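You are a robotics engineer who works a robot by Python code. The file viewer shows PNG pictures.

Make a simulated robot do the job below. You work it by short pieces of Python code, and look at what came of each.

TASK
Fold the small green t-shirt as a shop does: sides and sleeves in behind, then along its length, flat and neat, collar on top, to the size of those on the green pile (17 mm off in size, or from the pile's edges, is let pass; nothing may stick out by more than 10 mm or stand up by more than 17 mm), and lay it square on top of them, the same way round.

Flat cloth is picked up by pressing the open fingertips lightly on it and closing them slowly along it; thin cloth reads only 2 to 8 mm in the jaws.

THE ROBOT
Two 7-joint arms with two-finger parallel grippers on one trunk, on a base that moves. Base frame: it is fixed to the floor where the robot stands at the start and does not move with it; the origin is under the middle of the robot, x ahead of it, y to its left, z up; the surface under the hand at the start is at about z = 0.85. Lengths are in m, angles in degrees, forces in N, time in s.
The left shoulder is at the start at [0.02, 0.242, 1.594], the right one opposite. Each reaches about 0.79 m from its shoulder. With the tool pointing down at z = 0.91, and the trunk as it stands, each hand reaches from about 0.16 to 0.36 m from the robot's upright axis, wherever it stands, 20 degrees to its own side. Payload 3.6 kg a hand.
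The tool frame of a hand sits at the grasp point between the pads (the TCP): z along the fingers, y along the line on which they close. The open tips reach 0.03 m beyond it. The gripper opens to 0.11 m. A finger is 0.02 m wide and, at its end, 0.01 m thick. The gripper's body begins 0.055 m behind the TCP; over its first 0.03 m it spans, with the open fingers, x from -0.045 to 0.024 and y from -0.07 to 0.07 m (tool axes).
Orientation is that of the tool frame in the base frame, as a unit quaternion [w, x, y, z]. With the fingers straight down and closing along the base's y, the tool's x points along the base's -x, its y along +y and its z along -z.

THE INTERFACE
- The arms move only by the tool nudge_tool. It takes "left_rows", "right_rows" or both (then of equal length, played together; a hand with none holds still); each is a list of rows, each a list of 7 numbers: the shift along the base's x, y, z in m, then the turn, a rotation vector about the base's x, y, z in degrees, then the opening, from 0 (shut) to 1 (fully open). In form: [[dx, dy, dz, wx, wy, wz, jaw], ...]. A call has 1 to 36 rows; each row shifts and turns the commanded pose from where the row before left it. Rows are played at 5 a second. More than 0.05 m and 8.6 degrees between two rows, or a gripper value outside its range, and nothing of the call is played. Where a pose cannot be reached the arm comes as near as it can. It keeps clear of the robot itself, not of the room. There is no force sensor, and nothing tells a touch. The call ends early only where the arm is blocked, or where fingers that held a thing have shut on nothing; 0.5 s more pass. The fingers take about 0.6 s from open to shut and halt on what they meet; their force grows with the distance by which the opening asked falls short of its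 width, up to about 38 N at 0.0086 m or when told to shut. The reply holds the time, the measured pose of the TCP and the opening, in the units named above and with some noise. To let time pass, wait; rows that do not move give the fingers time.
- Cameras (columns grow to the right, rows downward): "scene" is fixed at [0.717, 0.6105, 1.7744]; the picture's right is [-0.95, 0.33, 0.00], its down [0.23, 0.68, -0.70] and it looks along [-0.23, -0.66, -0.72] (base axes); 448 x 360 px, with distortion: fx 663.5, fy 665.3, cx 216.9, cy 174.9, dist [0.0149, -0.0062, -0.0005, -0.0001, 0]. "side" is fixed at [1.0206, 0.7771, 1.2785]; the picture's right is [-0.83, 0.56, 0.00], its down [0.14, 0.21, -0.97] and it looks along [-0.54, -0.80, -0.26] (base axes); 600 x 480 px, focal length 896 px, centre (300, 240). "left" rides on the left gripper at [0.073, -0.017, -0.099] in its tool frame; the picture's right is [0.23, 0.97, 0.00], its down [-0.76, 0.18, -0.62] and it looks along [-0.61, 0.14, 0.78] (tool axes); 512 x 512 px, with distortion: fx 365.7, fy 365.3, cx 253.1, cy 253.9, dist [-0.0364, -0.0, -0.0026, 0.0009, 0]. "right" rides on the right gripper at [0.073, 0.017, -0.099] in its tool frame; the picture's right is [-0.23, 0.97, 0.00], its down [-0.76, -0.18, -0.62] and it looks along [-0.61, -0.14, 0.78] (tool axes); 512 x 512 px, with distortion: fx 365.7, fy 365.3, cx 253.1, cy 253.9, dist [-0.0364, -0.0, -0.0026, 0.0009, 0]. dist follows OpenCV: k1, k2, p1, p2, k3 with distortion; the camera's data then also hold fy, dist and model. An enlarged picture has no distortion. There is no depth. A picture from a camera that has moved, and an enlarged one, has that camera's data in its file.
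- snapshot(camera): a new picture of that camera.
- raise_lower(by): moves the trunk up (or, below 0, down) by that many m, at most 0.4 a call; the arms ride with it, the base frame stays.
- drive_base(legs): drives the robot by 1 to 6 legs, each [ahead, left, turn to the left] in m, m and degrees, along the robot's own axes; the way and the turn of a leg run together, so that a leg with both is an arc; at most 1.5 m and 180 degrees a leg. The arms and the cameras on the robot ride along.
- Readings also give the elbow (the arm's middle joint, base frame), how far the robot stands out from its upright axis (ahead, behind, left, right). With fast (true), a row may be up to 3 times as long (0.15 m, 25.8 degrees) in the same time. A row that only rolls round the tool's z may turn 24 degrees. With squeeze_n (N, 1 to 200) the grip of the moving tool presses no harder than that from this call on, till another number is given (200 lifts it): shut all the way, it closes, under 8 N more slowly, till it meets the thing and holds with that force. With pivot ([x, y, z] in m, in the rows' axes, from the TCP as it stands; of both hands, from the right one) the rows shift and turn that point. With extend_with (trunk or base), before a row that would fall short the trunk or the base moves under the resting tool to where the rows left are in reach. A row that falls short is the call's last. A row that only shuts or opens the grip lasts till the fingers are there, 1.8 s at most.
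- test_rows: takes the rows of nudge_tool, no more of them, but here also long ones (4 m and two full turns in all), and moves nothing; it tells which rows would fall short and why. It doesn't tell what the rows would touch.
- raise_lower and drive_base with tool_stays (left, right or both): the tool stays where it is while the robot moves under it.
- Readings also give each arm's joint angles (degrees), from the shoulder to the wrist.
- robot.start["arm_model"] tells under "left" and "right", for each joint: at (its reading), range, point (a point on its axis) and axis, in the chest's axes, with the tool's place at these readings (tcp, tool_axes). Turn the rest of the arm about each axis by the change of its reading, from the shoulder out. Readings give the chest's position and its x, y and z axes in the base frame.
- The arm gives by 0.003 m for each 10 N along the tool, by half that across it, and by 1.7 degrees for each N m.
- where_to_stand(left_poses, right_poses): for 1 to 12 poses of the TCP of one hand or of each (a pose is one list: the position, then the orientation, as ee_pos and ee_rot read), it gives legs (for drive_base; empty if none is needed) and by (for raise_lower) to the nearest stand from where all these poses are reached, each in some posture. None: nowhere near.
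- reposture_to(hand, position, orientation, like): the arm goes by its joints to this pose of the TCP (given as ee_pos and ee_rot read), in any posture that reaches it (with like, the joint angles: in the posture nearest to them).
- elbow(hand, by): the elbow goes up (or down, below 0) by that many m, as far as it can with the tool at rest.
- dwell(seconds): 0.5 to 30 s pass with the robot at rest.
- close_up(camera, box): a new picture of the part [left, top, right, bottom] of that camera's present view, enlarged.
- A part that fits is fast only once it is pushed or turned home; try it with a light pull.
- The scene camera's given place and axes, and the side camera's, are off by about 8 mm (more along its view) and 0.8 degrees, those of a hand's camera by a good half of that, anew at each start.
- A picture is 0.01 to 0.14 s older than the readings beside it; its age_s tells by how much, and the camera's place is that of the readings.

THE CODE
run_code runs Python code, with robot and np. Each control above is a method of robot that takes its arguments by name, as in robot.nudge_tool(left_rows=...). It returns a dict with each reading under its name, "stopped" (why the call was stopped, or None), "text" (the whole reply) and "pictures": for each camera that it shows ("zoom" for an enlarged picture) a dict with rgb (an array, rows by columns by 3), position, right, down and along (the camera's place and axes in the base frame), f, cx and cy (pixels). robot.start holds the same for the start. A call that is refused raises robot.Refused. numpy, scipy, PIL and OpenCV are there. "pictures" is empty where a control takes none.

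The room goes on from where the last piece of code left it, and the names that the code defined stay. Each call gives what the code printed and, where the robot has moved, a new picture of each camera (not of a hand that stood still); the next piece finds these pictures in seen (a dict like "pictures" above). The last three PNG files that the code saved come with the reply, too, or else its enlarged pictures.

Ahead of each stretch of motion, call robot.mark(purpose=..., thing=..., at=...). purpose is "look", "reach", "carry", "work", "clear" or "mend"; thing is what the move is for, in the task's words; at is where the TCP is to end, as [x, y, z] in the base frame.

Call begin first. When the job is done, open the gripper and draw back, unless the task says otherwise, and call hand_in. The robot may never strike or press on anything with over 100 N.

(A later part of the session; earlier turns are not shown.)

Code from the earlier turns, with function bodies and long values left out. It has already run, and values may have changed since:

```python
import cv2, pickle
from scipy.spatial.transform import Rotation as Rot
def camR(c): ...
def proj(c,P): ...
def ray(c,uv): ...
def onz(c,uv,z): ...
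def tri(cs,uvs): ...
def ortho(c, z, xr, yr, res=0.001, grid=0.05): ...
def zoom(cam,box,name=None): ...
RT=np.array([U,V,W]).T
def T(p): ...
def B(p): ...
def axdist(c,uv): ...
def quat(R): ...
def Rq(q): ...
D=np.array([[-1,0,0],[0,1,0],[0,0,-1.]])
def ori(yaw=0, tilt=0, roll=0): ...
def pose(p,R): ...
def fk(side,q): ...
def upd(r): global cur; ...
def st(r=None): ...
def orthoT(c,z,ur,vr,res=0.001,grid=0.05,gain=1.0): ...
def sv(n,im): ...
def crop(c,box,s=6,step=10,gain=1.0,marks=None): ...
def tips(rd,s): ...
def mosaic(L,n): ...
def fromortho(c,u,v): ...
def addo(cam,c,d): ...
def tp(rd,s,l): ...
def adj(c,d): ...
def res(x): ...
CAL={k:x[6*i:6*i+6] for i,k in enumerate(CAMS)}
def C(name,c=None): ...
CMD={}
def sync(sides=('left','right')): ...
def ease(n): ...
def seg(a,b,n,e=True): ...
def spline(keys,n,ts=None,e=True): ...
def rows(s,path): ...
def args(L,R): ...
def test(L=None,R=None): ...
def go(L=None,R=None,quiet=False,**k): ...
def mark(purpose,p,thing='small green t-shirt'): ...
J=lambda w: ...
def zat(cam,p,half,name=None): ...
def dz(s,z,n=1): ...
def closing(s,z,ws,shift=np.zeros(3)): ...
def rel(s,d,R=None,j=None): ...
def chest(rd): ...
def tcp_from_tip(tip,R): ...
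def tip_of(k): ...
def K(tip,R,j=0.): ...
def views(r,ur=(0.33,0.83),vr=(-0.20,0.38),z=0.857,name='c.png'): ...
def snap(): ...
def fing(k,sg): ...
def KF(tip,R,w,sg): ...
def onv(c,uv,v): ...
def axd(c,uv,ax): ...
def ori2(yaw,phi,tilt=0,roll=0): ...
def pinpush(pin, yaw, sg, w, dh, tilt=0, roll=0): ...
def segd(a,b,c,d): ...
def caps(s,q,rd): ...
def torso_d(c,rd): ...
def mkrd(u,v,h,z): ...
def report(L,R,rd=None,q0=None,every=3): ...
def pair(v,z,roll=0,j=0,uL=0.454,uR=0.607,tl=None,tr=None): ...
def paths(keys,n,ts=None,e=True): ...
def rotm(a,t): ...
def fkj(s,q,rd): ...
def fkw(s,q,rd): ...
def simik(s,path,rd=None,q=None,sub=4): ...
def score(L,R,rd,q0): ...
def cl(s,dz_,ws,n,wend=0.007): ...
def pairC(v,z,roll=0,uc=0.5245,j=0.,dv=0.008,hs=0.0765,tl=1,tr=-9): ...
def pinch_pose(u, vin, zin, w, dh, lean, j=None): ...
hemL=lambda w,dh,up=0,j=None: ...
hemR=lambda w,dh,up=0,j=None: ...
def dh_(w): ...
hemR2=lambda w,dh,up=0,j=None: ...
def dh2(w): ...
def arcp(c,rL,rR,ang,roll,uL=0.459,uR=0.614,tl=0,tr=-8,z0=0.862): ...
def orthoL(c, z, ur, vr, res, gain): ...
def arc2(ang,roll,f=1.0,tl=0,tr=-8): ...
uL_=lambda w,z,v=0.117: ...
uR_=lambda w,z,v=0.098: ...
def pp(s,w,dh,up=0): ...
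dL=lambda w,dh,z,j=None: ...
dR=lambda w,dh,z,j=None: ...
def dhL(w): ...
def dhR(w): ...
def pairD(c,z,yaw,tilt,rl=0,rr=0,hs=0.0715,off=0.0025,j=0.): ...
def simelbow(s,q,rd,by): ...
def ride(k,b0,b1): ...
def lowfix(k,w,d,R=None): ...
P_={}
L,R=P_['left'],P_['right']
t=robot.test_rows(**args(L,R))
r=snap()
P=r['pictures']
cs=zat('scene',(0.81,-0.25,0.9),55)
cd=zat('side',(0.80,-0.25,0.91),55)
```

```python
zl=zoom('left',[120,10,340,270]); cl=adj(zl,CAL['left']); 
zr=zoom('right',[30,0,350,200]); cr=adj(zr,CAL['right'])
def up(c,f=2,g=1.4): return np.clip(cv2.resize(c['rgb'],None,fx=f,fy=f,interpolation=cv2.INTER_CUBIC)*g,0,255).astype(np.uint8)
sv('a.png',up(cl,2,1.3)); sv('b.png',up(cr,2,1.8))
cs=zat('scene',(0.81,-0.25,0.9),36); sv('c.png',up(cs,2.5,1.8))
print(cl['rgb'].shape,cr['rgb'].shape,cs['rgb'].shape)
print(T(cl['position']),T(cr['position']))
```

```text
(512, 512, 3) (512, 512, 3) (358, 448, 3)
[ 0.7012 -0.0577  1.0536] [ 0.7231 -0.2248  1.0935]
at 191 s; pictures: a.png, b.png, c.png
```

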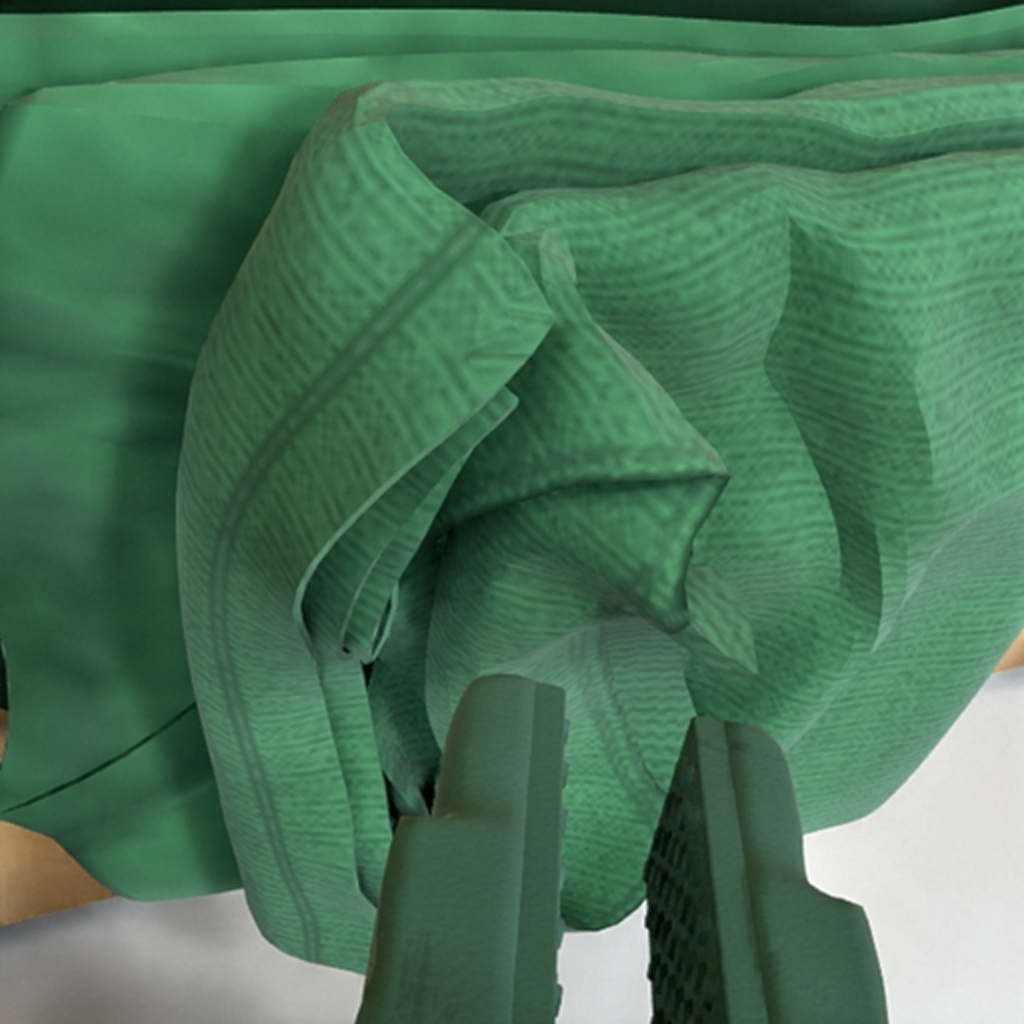

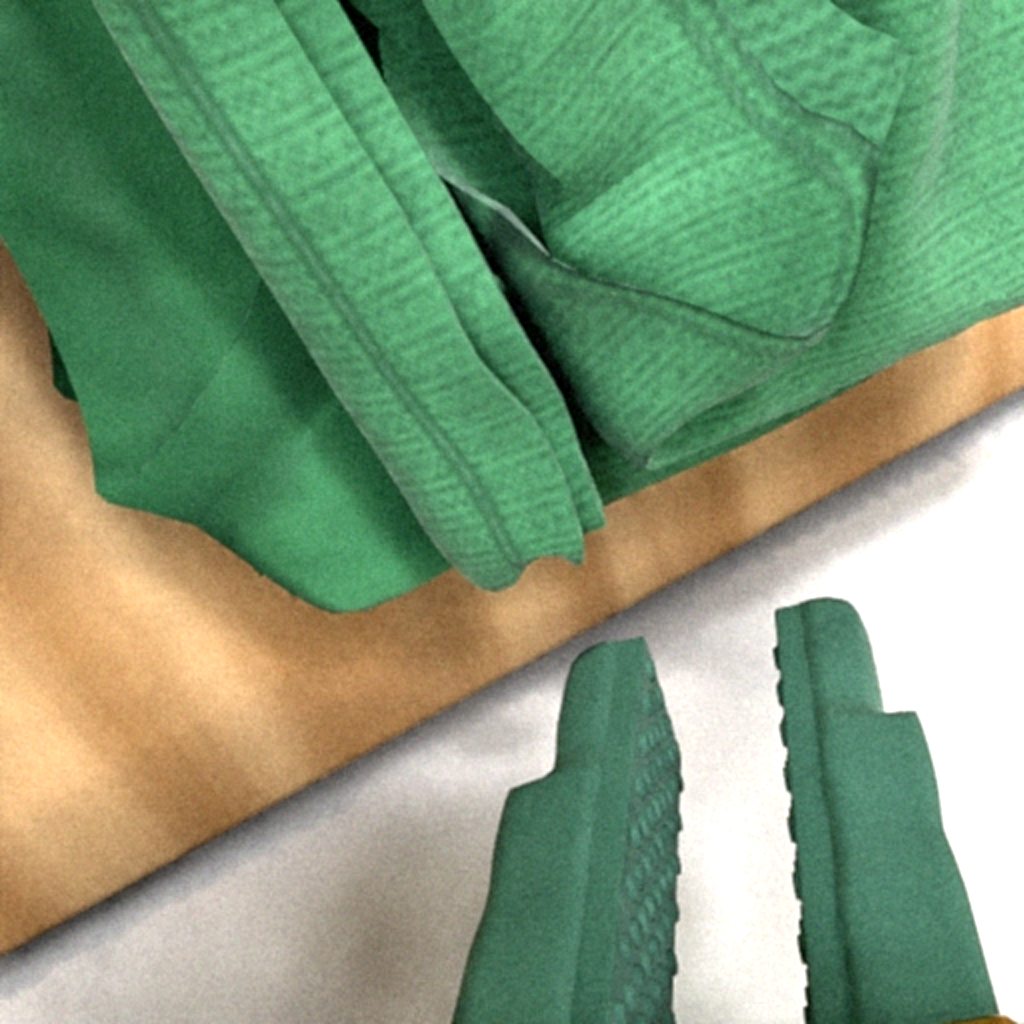

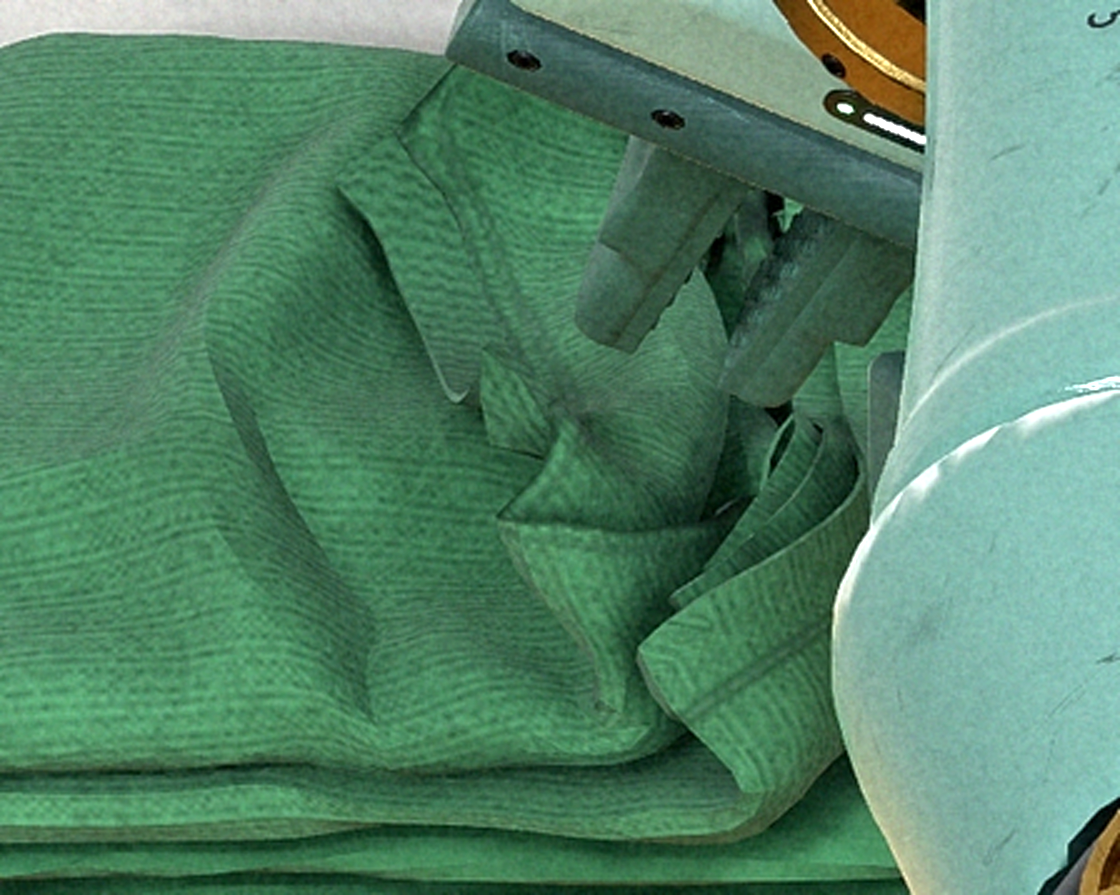

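```python
def t2(cs_,ps,fs):
    o=tri(cs_,[np.array(p)/f for p,f in zip(ps,fs)]); return o
print('L tip',t2([cl,cs],[(728,477),(498,519)],[2,2.5]))
print('L hem corner',t2([cl,cs],[(553,320),(638,652)],[2,2.5]))
print('L hem inner',t2([cl,cs],[(518,402),(672,602)],[2,2.5]))
print('ridge',t2([cl,cs],[(790,220),(372,720)],[2,2.5]))
print('neck',t2([cl,cs],[(687,627),(560,420)],[2,2.5]))
print('tri',t2([cl,cs],[(755,672),(485,350)],[2,2.5]))
print('R pt',t2([cr,cs],[(880,152),(400,135)],[2,2.5]))
print('R pt2',t2([cr,cs],[(903,45),(338,188)],[2,2.5]))
print('R hem corner',t2([cr,cd],[(583,562),(98,127)],[2,1]))
print('R hem corner2',t2([cr,cd],[(604,522),(80,132)],[2,1]))
print('L hem corner',t2([cl,cd],[(553,320),(72,247)],[2,1]))
for z in (0.91,0.92,0.93,0.94):
    print(z,[T(np.ravel(onz(cr,np.array([p])/2,z))).round(3) for p in [(810,340),(648,465),(550,255),(440,175)]])
```

```text
L tip (array([ 0.7097, -0.4118,  0.9456]), [0.0014, 0.0014])
L hem corner (array([ 0.6936, -0.3891,  0.9334]), [0.0013, 0.0013])
L hem inner (array([ 0.687 , -0.3958,  0.9362]), [0.0012, 0.0012])
ridge (array([ 0.7347, -0.4069,  0.9156]), [0.0018, 0.0018])
neck (array([ 0.6972, -0.4183,  0.9581]), [0.0004, 0.0004])
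tri (array([ 0.7062, -0.4339,  0.9605]), [0.0017, 0.0017])
R pt (array([ 0.7096, -0.5237,  0.9383]), [0.0007, 0.0007])
R pt2 (array([ 0.7209, -0.5158,  0.9357]), [0.0011, 0.0011])
R hem corner (array([ 0.6375, -0.5465,  0.9267]), [0.0006, 0.0006])
R hem corner2 (array([ 0.6445, -0.5438,  0.9267]), [0.0005, 0.0005])
L hem corner (array([ 0.6939, -0.389 ,  0.9326]), [0.0008, 0.0008])
0.91 [array([ 0.834, -0.32 ,  0.91 ]), array([ 0.795, -0.327,  0.91 ]), array([ 0.79 , -0.287,  0.91 ]), array([ 0.777, -0.271,  0.91 ])]
0.92 [array([ 0.828, -0.315,  0.92 ]), array([ 0.791, -0.322,  0.92 ]), array([ 0.786, -0.284,  0.92 ]), array([ 0.774, -0.269,  0.92 ])]
0.93 [array([ 0.822, -0.31 ,  0.93 ]), array([ 0.788, -0.316,  0.93 ]), array([ 0.782, -0.28 ,  0.93 ]), array([ 0.771, -0.266,  0.93 ])]
0.94 [array([ 0.816, -0.305,  0.94 ]), array([ 0.784, -0.31 ,  0.94 ]), array([ 0.779, -0.277,  0.94 ]), array([ 0.768, -0.263,  0.94 ])]
at 191 s; pictures: none, as the robot has not moved
```

```python
def t2(cs_,ps,fs):
    o=tri(cs_,[np.array(p)/f for p,f in zip(ps,fs)]); return T(o[0]).round(4),np.round(o[1],4)
print('L tip',t2([cl,cs],[(728,477),(498,519)],[2,2.5]))
print('L hem corner',t2([cl,cs],[(553,320),(638,652)],[2,2.5]))
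print('L hem inner',t2([cl,cs],[(518,402),(672,602)],[2,2.5]))
print('ridge',t2([cl,cs],[(790,220),(372,720)],[2,2.5]))
print('neck',t2([cl,cs],[(687,627),(560,420)],[2,2.5]))
print('tri',t2([cl,cs],[(755,672),(485,350)],[2,2.5]))
print('Lsh',t2([cl,cs],[(545,235),(605,708)],[2,2.5]))
print('R pt',t2([cr,cs],[(880,152),(400,135)],[2,2.5]))
print('R pt2',t2([cr,cs],[(903,45),(338,188)],[2,2.5]))
print('R hem corner',t2([cr,cd],[(583,562),(98,127)],[2,1]))
print('R hem corner2',t2([cr,cd],[(604,522),(80,132)],[2,1]))
cs2=zat('scene',(0.82,-0.25,0.9),60)
sv('a.png',orthoL(cs2,0.915,(0.68,0.96),(-0.38,-0.12),0.0003,1.8))
sv('b.png',orthoL(C('left',P['left']),0.915,(0.68,0.96),(-0.38,-0.12),0.0003,1.4))
cd2=zat('side',(0.76,-0.22,0.915),30); sv('c.png',up(cd2,2,1.6))
```

```text
L tip (array([ 0.801 , -0.178 ,  0.9456]), array([0.0014, 0.0014]))
L hem corner (array([ 0.7788, -0.1612,  0.9334]), array([0.0013, 0.0013]))
L hem inner (array([ 0.7745, -0.1695,  0.9362]), array([0.0012, 0.0012]))
ridge (array([ 0.8233, -0.1657,  0.9156]), array([0.0018, 0.0018]))
neck (array([ 0.7911, -0.1879,  0.9581]), array([0.0004, 0.0004]))
tri (array([ 0.8043, -0.2001,  0.9605]), array([0.0017, 0.0017]))
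Lsh (array([ 0.785 , -0.1614,  0.9204]), array([0.0027, 0.0027]))
R pt (array([ 0.8347, -0.2846,  0.9383]), array([0.0007, 0.0007]))
R pt2 (array([ 0.8431, -0.2737,  0.9357]), array([0.0011, 0.0011]))
R hem corner (array([ 0.7729, -0.3282,  0.9267]), array([0.0006, 0.0006]))
R hem corner2 (array([ 0.7788, -0.3234,  0.9267]), array([0.0005, 0.0005]))
at 191 s; pictures: a.png, b.png, c.png
```

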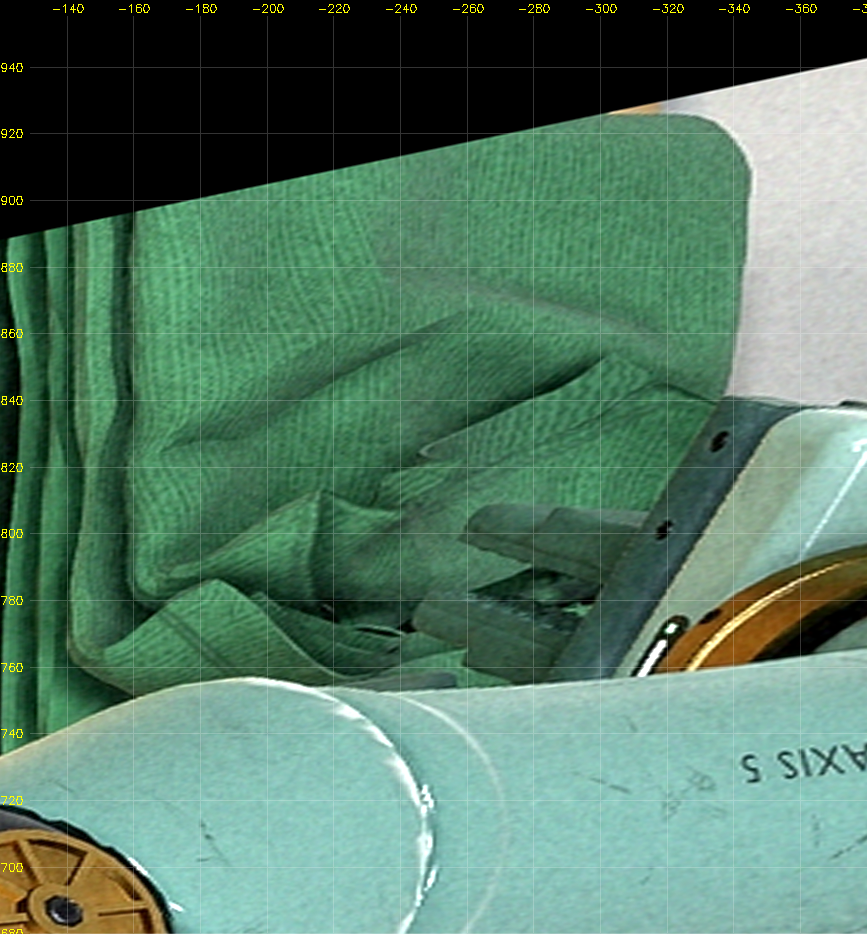

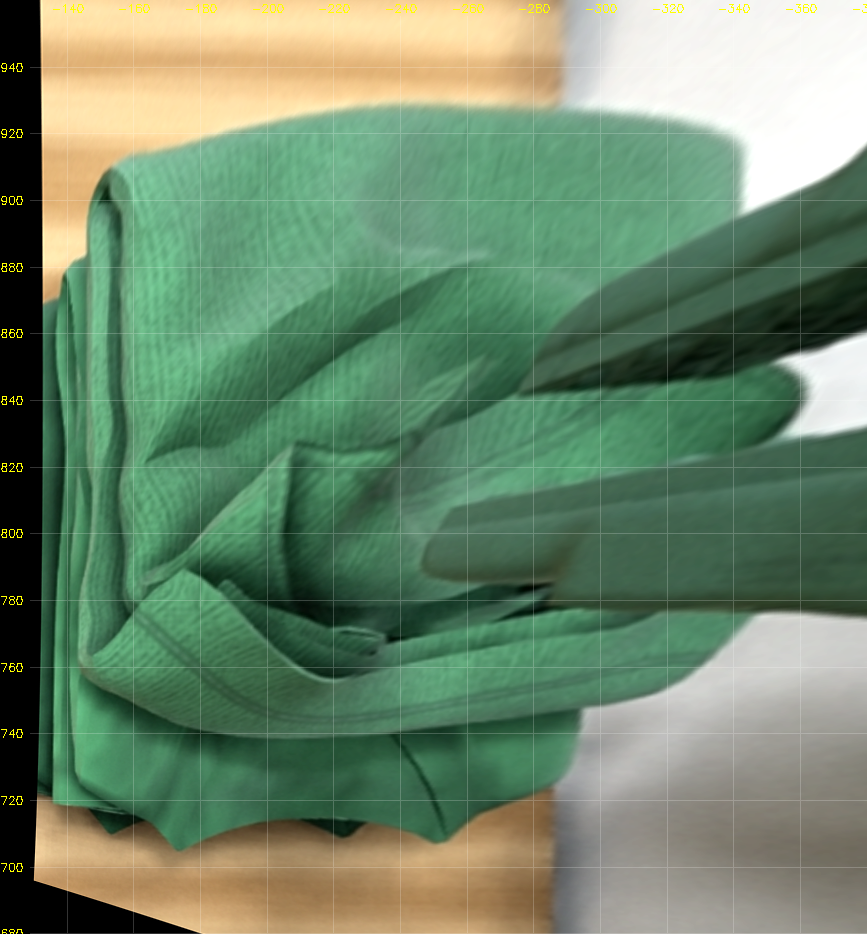

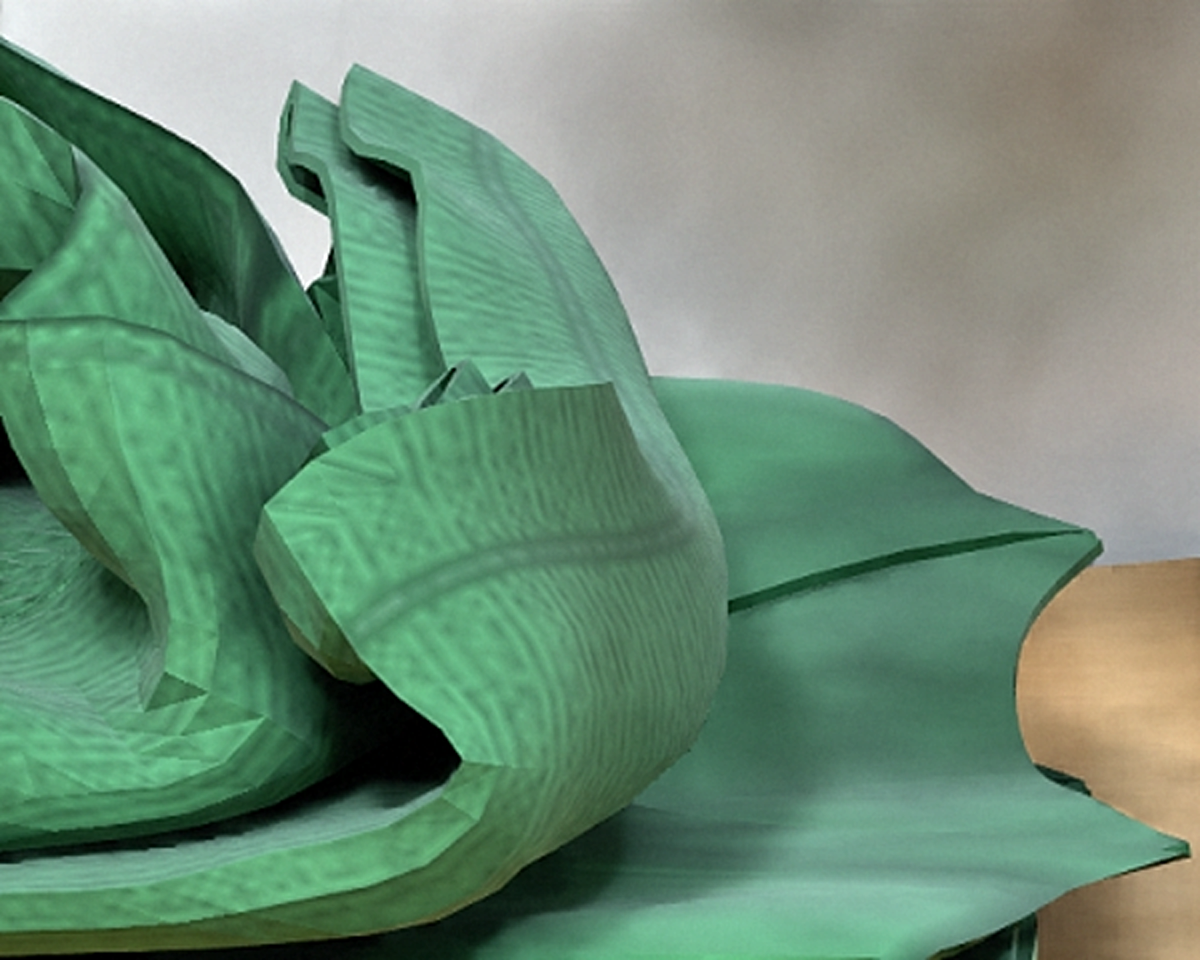

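```python
def Rm_(tilt,lean,yaw=-90):
    return RT@Rot.from_euler('z',yaw,degrees=True).as_matrix()@Rot.from_euler('x',tilt,degrees=True).as_matrix()@Rot.from_euler('y',-lean,degrees=True).as_matrix()@D
def nf(p,tilt,lean,w,sg=-1,yaw=-90): return KF(np.array(p,float),Rm_(tilt,lean,yaw),w,sg)
k=nf((0.782,-0.19,0.926),15,22,0.11); print(k[0],fing(k,-1),fing(k,1))
for vl,ll,lr,tl in [(-0.19,22,9,18),(-0.19,26,7,18),(-0.19,28,6,18),(-0.19,26,7,22)]:
    keys=[(CMD['left'],CMD['right']),
      (nf((0.778,vl,0.962),tl+3,ll,0.105),nf((0.791,-0.316,0.958),tl+4,lr,0.105)),
      (nf((0.782,vl,0.927),tl,ll,0.105),nf((0.795,-0.316,0.921),tl+2,lr,0.105)),
      (nf((0.735,vl,0.916),tl-10,ll,0.105),nf((0.738,-0.316,0.912),tl-10,lr,0.105)),
      (nf((0.70,vl,0.914),0,ll,0.105),nf((0.70,-0.316,0.912),0,lr,0.105)),
      (nf((0.62,vl,0.924),-4,ll,0.105),nf((0.62,-0.316,0.922),-4,lr,0.105))]
    L=[];R=[]
    for a,b in zip(keys[:-1],keys[1:]): L+=seg(a[0],b[0],4,False); R+=seg(a[1],b[1],4,False)
    print(vl,ll,lr,tl); report(L,R,every=4)
```

```text
[ 0.8279 -0.1788  0.9671] [ 0.782 -0.19   0.926] [ 0.8883 -0.19    0.9545]
-0.19 22 9 18
3 L [ 78  -4 -77  45  81 -69 -12] 0.000 R [ 63  -5  -9  45  28 -98 117] 0.000 arms 0.001 torso 0.180 0.171 wall 0.056 elz 1.19 1.14
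7 L [ 76 -10 -75  29  83 -64 -24] 0.000 R [ 68  -5 -12  30  26 -86 114] 0.000 arms 0.001 torso 0.157 0.178 wall 0.056 elz 1.19 1.16
11 L [ 74  -8 -73  34  89 -72 -19] 0.000 R [  63   -6   -8   38   29 -106  119] 0.000 arms 0.002 torso 0.159 0.167 wall 0.056 elz 1.17 1.13
15 L [ 72  -7 -71  37  95 -78 -15] 0.000 R [  60   -7   -4   42   31 -119  123] 0.000 arms 0.003 torso 0.158 0.159 wall 0.056 elz 1.16 1.12
19 L [ 68   2 -76  65  94 -83   6] 0.000 R [  44  -13    7   73   34 -147  128] 0.000 arms 0.003 torso 0.179 0.096 wall 0.056 elz 1.14 1.06
-0.19 26 7 18
3 L [ 77  -1 -77  48  81 -65 -14] 0.000 R [ 64  -4  -8  45  30 -98 116] 0.000 arms 0.014 torso 0.188 0.173 wall 0.052 elz 1.19 1.14
7 L [ 75  -6 -75  35  84 -61 -25] 0.000 R [ 68  -4 -11  30  27 -86 112] 0.000 arms 0.014 torso 0.167 0.180 wall 0.052 elz 1.18 1.16
11 L [ 72  -4 -73  39  90 -69 -20] 0.000 R [  63   -5   -7   38   30 -106  118] 0.000 arms 0.015 torso 0.168 0.170 wall 0.052 elz 1.16 1.13
15 L [ 71  -4 -72  42  96 -74 -16] 0.000 R [  60   -6   -3   42   32 -119  122] 0.000 arms 0.015 torso 0.168 0.161 wall 0.052 elz 1.15 1.12
19 L [ 67   4 -76  68  94 -77   5] 0.000 R [  45  -13    8   73   35 -148  128] 0.000 arms 0.015 torso 0.187 0.098 wall 0.052 elz 1.14 1.06
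-0.19 28 6 18
3 L [ 77   1 -76  50  81 -63 -16] 0.000 R [ 64  -4  -7  45  30 -98 115] 0.000 arms 0.020 torso 0.191 0.174 wall 0.050 elz 1.18 1.14
7 L [ 74  -4 -74  37  84 -60 -26] 0.000 R [ 68  -4 -11  30  28 -86 111] 0.000 arms 0.020 torso 0.171 0.181 wall 0.050 elz 1.17 1.16
11 L [ 72  -3 -73  42  90 -67 -21] 0.000 R [  63   -5   -6   37   31 -106  117] 0.000 arms 0.021 torso 0.172 0.171 wall 0.050 elz 1.16 1.14
15 L [ 70  -2 -72  44  96 -72 -17] 0.000 R [  60   -6   -3   42   33 -119  122] 0.000 arms 0.022 torso 0.171 0.163 wall 0.050 elz 1.15 1.12
19 L [ 67   6 -77  69  93 -75   3] 0.000 R [  45  -13    9   73   36 -149  129] 0.000 arms 0.022 torso 0.190 0.100 wall 0.050 elz 1.13 1.06
-0.19 26 7 22
3 L [ 77   1 -78  54  75 -64  -9] 0.000 R [ 59  -4  -8  54  30 -98 116] 0.000 arms 0.013 torso 0.193 0.165 wall 0.052 elz 1.18 1.12
7 L [ 74  -3 -77  43  78 -59 -19] 0.000 R [ 61  -3 -11  43  28 -89 113] 0.000 arms 0.013 torso 0.177 0.170 wall 0.052 elz 1.17 1.13
11 L [ 72  -1 -76  47  85 -66 -15] 0.000 R [  58   -5   -6   48   31 -108  118] 0.000 arms 0.014 torso 0.177 0.159 wall 0.052 elz 1.16 1.11
15 L [ 71  -4 -72  42  96 -74 -16] 0.000 R [  60   -6   -3   42   32 -119  122] 0.000 arms 0.015 torso 0.168 0.161 wall 0.052 elz 1.15 1.12
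19 L [ 68   5 -77  68  94 -77   5] 0.000 R [  45  -13    8   73   35 -148  128] 0.000 arms 0.015 torso 0.187 0.098 wall 0.052 elz 1.14 1.06
at 191 s; pictures: none, as the robot has not moved
```

```python
W=0.105
k0=(CMD['left'],CMD['right'])
k1=(nf((0.772,-0.188,0.974),23,25,W),nf((0.783,-0.317,0.970),24,7.5,W))
k2=(nf((0.778,-0.19,0.950),18,26,W),nf((0.793,-0.316,0.943),20,7,W))
L,R=paths([k0,k1,k2],8,ts=[0,0.62,1])
report(L,R,every=2)
print([fing(k,-1).round(3).tolist() for k in L]); print([fing(k,1).round(3).tolist() for k in L])
print(robot.test_rows(**args(L,R))['text'][:400])
mark('reach',k2[0][0],'rolled hem of the small green t-shirt')
r=go(L,R)
cd2=zat('side',(0.76,-0.22,0.925),36); sv('c.png',up(cd2,1.8,1.6))
zl=zoom('left',[0,40,340,380]); cl=adj(zl,CAL['left']); sv('a.png',up(cl,2,1.3))
zr=zoom('right',[0,0,340,340]); cr=adj(zr,CAL['right']); sv('b.png',up(cr,2,1.6))
```

```text
1 L [ 77   6 -82  70  69 -72   7] 0.000 R [  48   -4   -5   75   31 -110  119] 0.000 arms 0.015 torso 0.206 0.136 wall 0.052 elz 1.18 1.07
3 L [ 78   3 -79  59  76 -69  -4] 0.000 R [  57   -4   -6   60   30 -105  118] 0.000 arms 0.013 torso 0.198 0.158 wall 0.052 elz 1.19 1.11
5 L [ 78  -1 -76  49  81 -67 -13] 0.000 R [  63   -5   -8   47   30 -100  116] 0.000 arms 0.013 torso 0.189 0.172 wall 0.052 elz 1.19 1.14
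7 L [ 76  -3 -75  41  84 -65 -20] 0.000 R [ 67  -5  -9  36  29 -93 114] 0.000 arms 0.013 torso 0.178 0.178 wall 0.052 elz 1.18 1.15
[[0.76, -0.178, 0.981], [0.763, -0.181, 0.978], [0.766, -0.184, 0.976], [0.769, -0.187, 0.974], [0.773, -0.188, 0.974], [0.777, -0.189, 0.968], [0.778, -0.19, 0.958], [0.778, -0.19, 0.95]]
[[0.788, -0.178, 0.996], [0.814, -0.181, 1.005], [0.84, -0.184, 1.012], [0.86, -0.187, 1.015], [0.87, -0.188, 1.014], [0.875, -0.189, 1.005], [0.877, -0.19, 0.992], [0.878, -0.19, 0.982]]
every row is in reach
t 193.6 stopped None
left tcp [ 0.8184 -0.1776  0.9921] z [ 0.28 -0.44 -0.85] y [0.95 0.01 0.31] w 0.1053 elbow [0.588 0.134 1.181] q [76.0, -3.1, -73.8, 42.2, 82.8, -65.6, -18.6]
right tcp [ 0.8317 -0.3127  0.9897] z [ 0.34 -0.13 -0.93] y [ 0.94 -0.    0.35] w 0.1053 elbow [ 0.479 -0.259  1.15 ] q [66.3, -4.9, -8.1, 37.5, 27.4, -93.8, 114.3]
base [0.2061 0.0311] -14.399999999999999 chest [0.234  0.0204 1.2739] out [0.76, 0.32, 0.3, 0.3]
err mm {'left': [-1.2, -0.7, 0.2], 'right': [-0.5, -0.3, 0.8]} stopped None
at 194 s; pictures: scene, right, left, side, c.png, a.png, b.png
```

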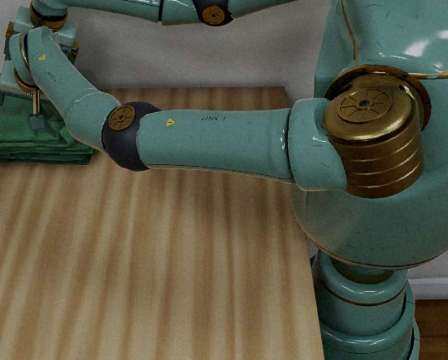

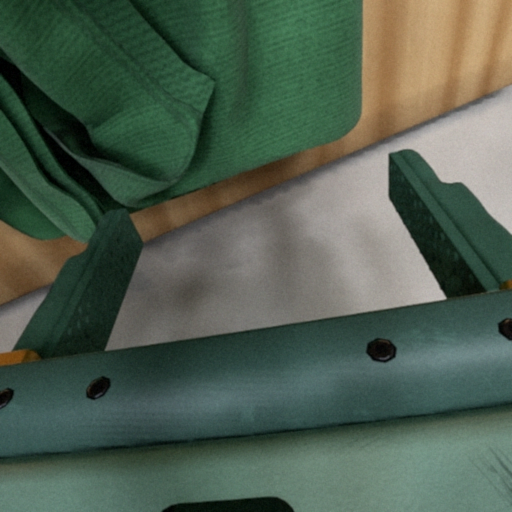

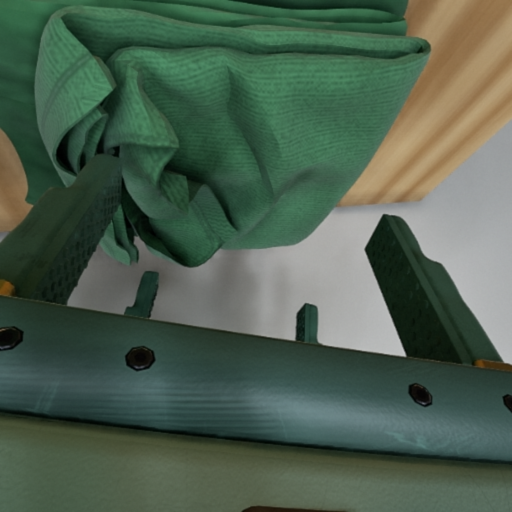

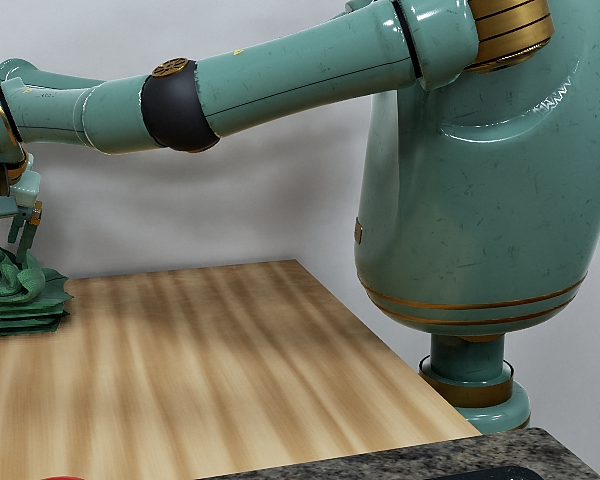

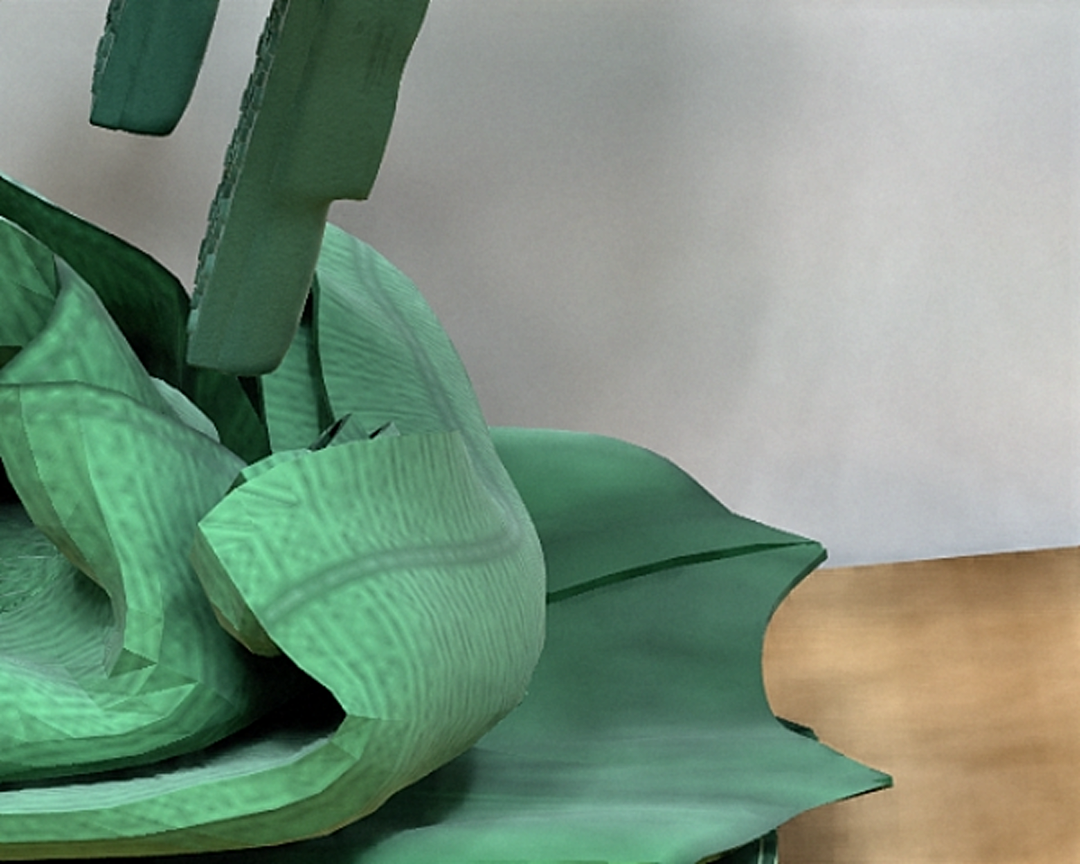

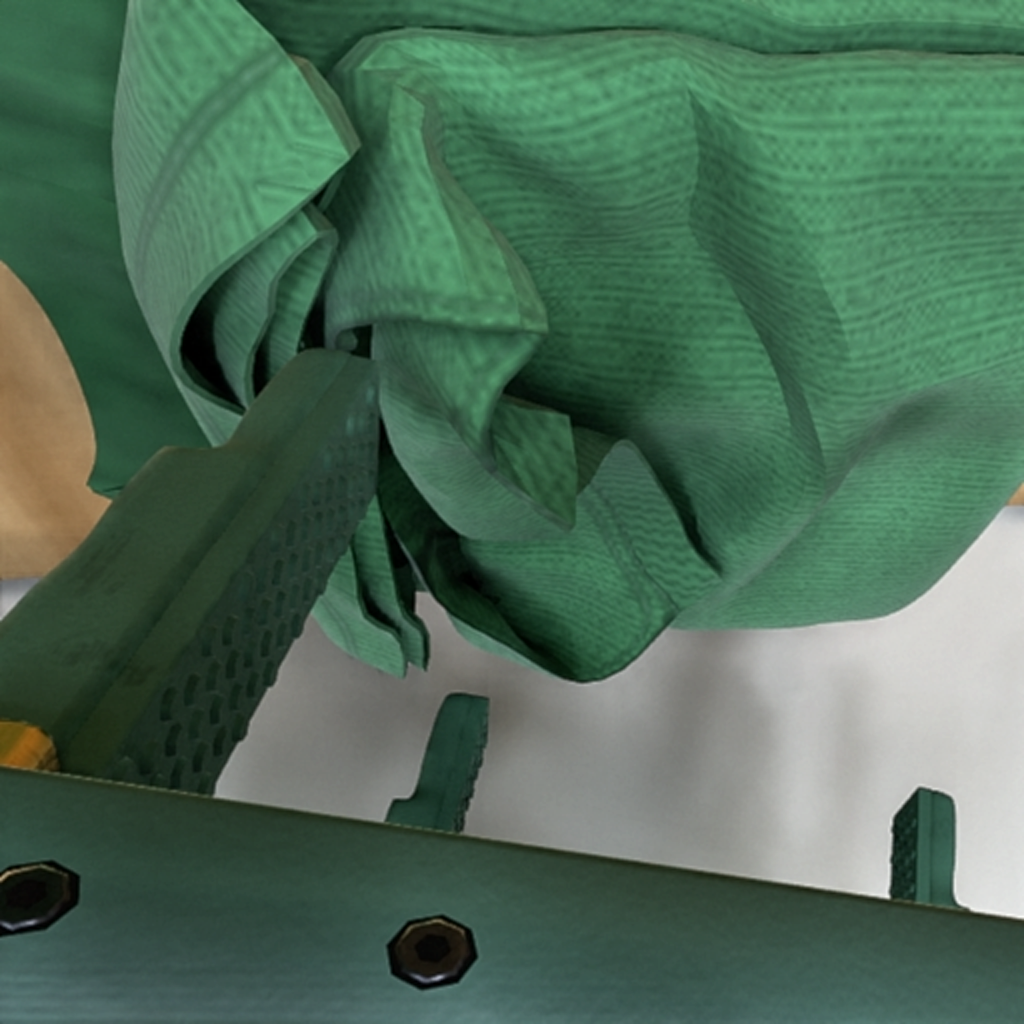

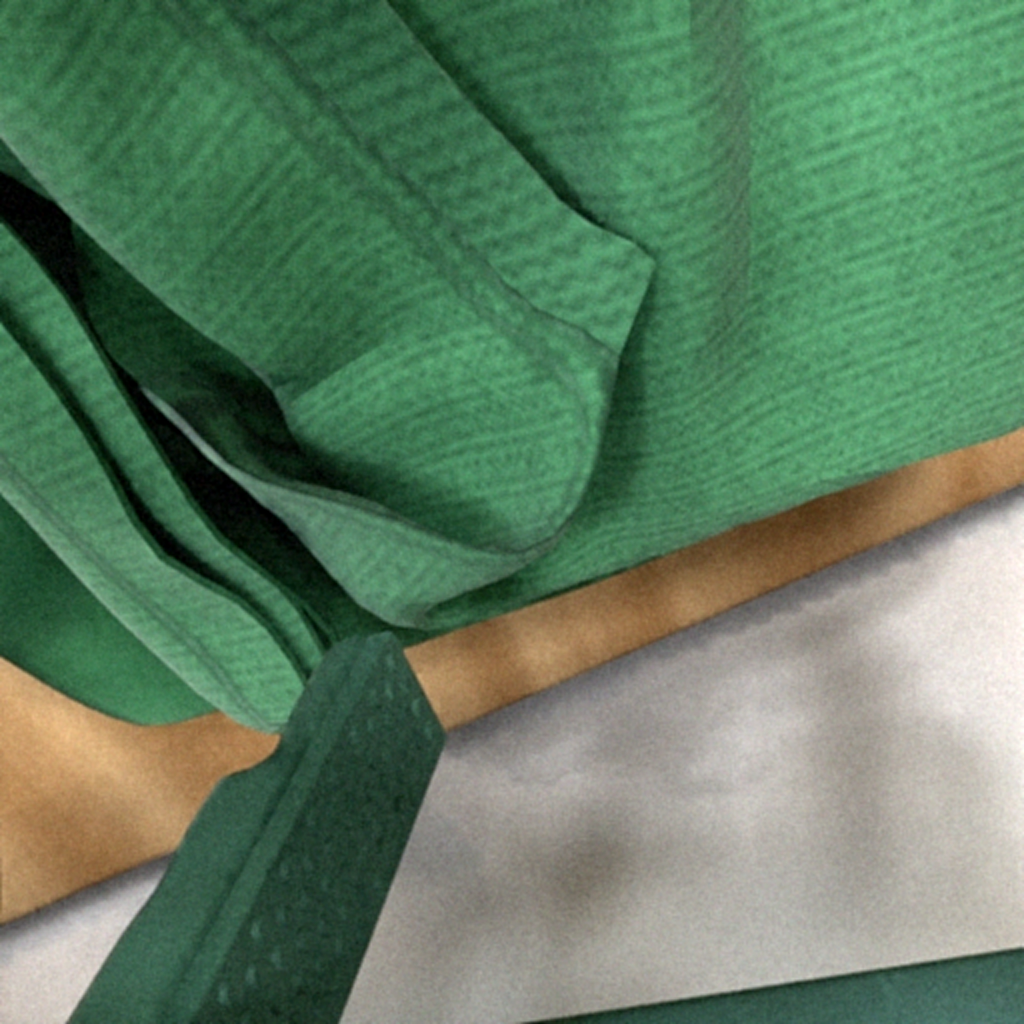

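```python
print('rib',t2([cl,cr],[(720,578),(655,260)],[2,2]))
print('seam',t2([cl,cr],[(675,612),(617,360)],[2,2]))
print('sh',t2([cl,cr],[(590,683),(535,548)],[2,2]))
cro=C('right',P['right'])
# old zoom -> old full px
def o2f(p): return np.array([30+p[0]/2*320/512, -60+p[1]/2*320/512])
print(zr.keys())
for s,c in (('left',cl),('right',cr)):
    for sg in (-1,1): print(s,sg,fing(CMD[s],sg).round(4),(proj(c,B([fing(CMD[s],sg)]))*2).round(0), (proj(cd2,B([fing(CMD[s],sg)]))*1.8).round(0))
# plane-sweep between the two left-hand pictures and the right-hand one for the face height
cL=C('left',seen['left']); cLo=C('left',P['left']); cR=C('right',seen['right'])
def ncc(a,b):
    a=cv2.cvtColor(a,cv2.COLOR_RGB2GRAY).astype(float); b=cv2.cvtColor(b,cv2.COLOR_RGB2GRAY).astype(float)
    a=cv2.GaussianBlur(a,(0,0),1)-cv2.GaussianBlur(a,(0,0),6); b=cv2.GaussianBlur(b,(0,0),1)-cv2.GaussianBlur(b,(0,0),6)
    return (a*b).sum()/np.sqrt((a*a).sum()*(b*b).sum()+1e-9)
for (u,v) in [(0.85,-0.31),(0.87,-0.31),(0.86,-0.29),(0.88,-0.29)]:
    zs=np.arange(0.895,0.945,0.001); sc=[ncc(orthoT(cro,z,(u-.012,u+.012),(v-.012,v+.012),0.0003,0,1),orthoT(cR,z,(u-.012,u+.012),(v-.012,v+.012),0.0003,0,1)) for z in zs]
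    print(u,v,zs[np.argmax(sc)].round(3),round(max(sc),2))
for (u,v) in [(0.81,-0.18),(0.85,-0.18),(0.88,-0.18),(0.87,-0.22),(0.83,-0.21)]:
    zs=np.arange(0.895,0.945,0.001); sc=[ncc(orthoT(cLo,z,(u-.012,u+.012),(v-.012,v+.012),0.0003,0,1),orthoT(cL,z,(u-.012,u+.012),(v-.012,v+.012),0.0003,0,1)) for z in zs]
    print(u,v,zs[np.argmax(sc)].round(3),round(max(sc),2))
```

```text
rib (array([ 0.8456, -0.2768,  0.9316]), array([0.0008, 0.0008]))
seam (array([ 0.8359, -0.2861,  0.9345]), array([0.0008, 0.0008]))
sh (array([ 0.8156, -0.3027,  0.9429]), array([0.0003, 0.0003]))
dict_keys(['position', 'right', 'down', 'along', 'f', 'cx', 'cy', 'age_s', 'rgb'])
left -1 [ 0.778 -0.19   0.95 ] [[374. 438.]] [[202. 306.]]
left 1 [ 0.8779 -0.19    0.9824] [[1112.  584.]] [[-777.   99.]]
right -1 [ 0.793 -0.316  0.943] [[424. 685.]] [[ 92. 105.]]
right 1 [ 0.8917 -0.316   0.9789] [[1160.  534.]] [[-797. -119.]]
0.85 -0.31 0.925 0.43
0.87 -0.31 0.924 0.61
0.86 -0.29 0.928 0.12
0.88 -0.29 0.922 0.13
0.81 -0.18 0.913 0.33
0.85 -0.18 0.899 0.44
0.88 -0.18 0.898 0.55
0.87 -0.22 0.926 0.2
0.83 -0.21 0.923 0.41
at 194 s; pictures: none, as the robot has not moved
```

```python
k0=(CMD['left'],CMD['right'])
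k1=(nf((0.778,-0.19,0.930),16,26,W),nf((0.791,-0.315,0.922),18,7,W))
k2=(nf((0.765,-0.19,0.922),14,26,W),nf((0.772,-0.315,0.916),15,7,W))
k3=(nf((0.745,-0.19,0.918),11,26,W),nf((0.747,-0.315,0.913),11,7,W))
L,R=paths([k0,k1,k2,k3],9,ts=[0,0.38,0.66,1])
report(L,R,every=3)
print([fing(k,-1).round(3).tolist() for k in L]); print([fing(k,-1).round(3).tolist() for k in R]); print(fing(L[-1],1),fing(R[-1],1))
print(robot.test_rows(**args(L,R))['text'][:400])
mark('work',k3[0][0],'rolled hem of the small green t-shirt')
r=go(L,R,quiet=True)
def look3(sp=(0.75,-0.22,0.92),sh=40,lb=[0,0,400,400],rb=[0,0,400,400]):
    global cd2,cl,cr
    cd2=zat('side',sp,sh); sv('c.png',up(cd2,1.8,1.6))
    cl=adj(zoom('left',lb),CAL['left']); sv('a.png',up(cl,2,1.3))
    cr=adj(zoom('right',rb),CAL['right']); sv('b.png',up(cr,2,1.6))
look3()
```

```text
2 L [ 75  -6 -73  35  85 -64 -25] 0.000 R [ 69  -5 -10  28  27 -88 112] 0.000 arms 0.012 torso 0.168 0.180 wall 0.053 elz 1.18 1.16
5 L [ 73  -6 -73  36  86 -65 -23] 0.000 R [ 65  -5  -8  34  28 -95 114] 0.000 arms 0.013 torso 0.167 0.174 wall 0.053 elz 1.17 1.15
8 L [ 72  -4 -73  41  87 -67 -20] 0.000 R [  62   -5   -6   40   29 -104  117] 0.000 arms 0.013 torso 0.170 0.167 wall 0.053 elz 1.16 1.13
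[[0.778, -0.19, 0.945], [0.779, -0.19, 0.94], [0.778, -0.19, 0.933], [0.777, -0.19, 0.928], [0.77, -0.19, 0.924], [0.763, -0.19, 0.921], [0.756, -0.19, 0.919], [0.75, -0.19, 0.918], [0.745, -0.19, 0.918]]
[[0.793, -0.316, 0.938], [0.792, -0.315, 0.932], [0.792, -0.315, 0.925], [0.79, -0.315, 0.921], [0.779, -0.315, 0.917], [0.769, -0.315, 0.915], [0.76, -0.315, 0.914], [0.752, -0.315, 0.913], [0.747, -0.315, 0.913]]
[ 0.8481 -0.19    0.938 ] [ 0.8501 -0.315   0.933 ]
every row is in reach
err mm {'left': [-0.6, -1.0, 0.2], 'right': [-0.6, -0.4, 0.8]} stopped None
at 196 s; pictures: scene, right, left, side, c.png, a.png, b.png
```

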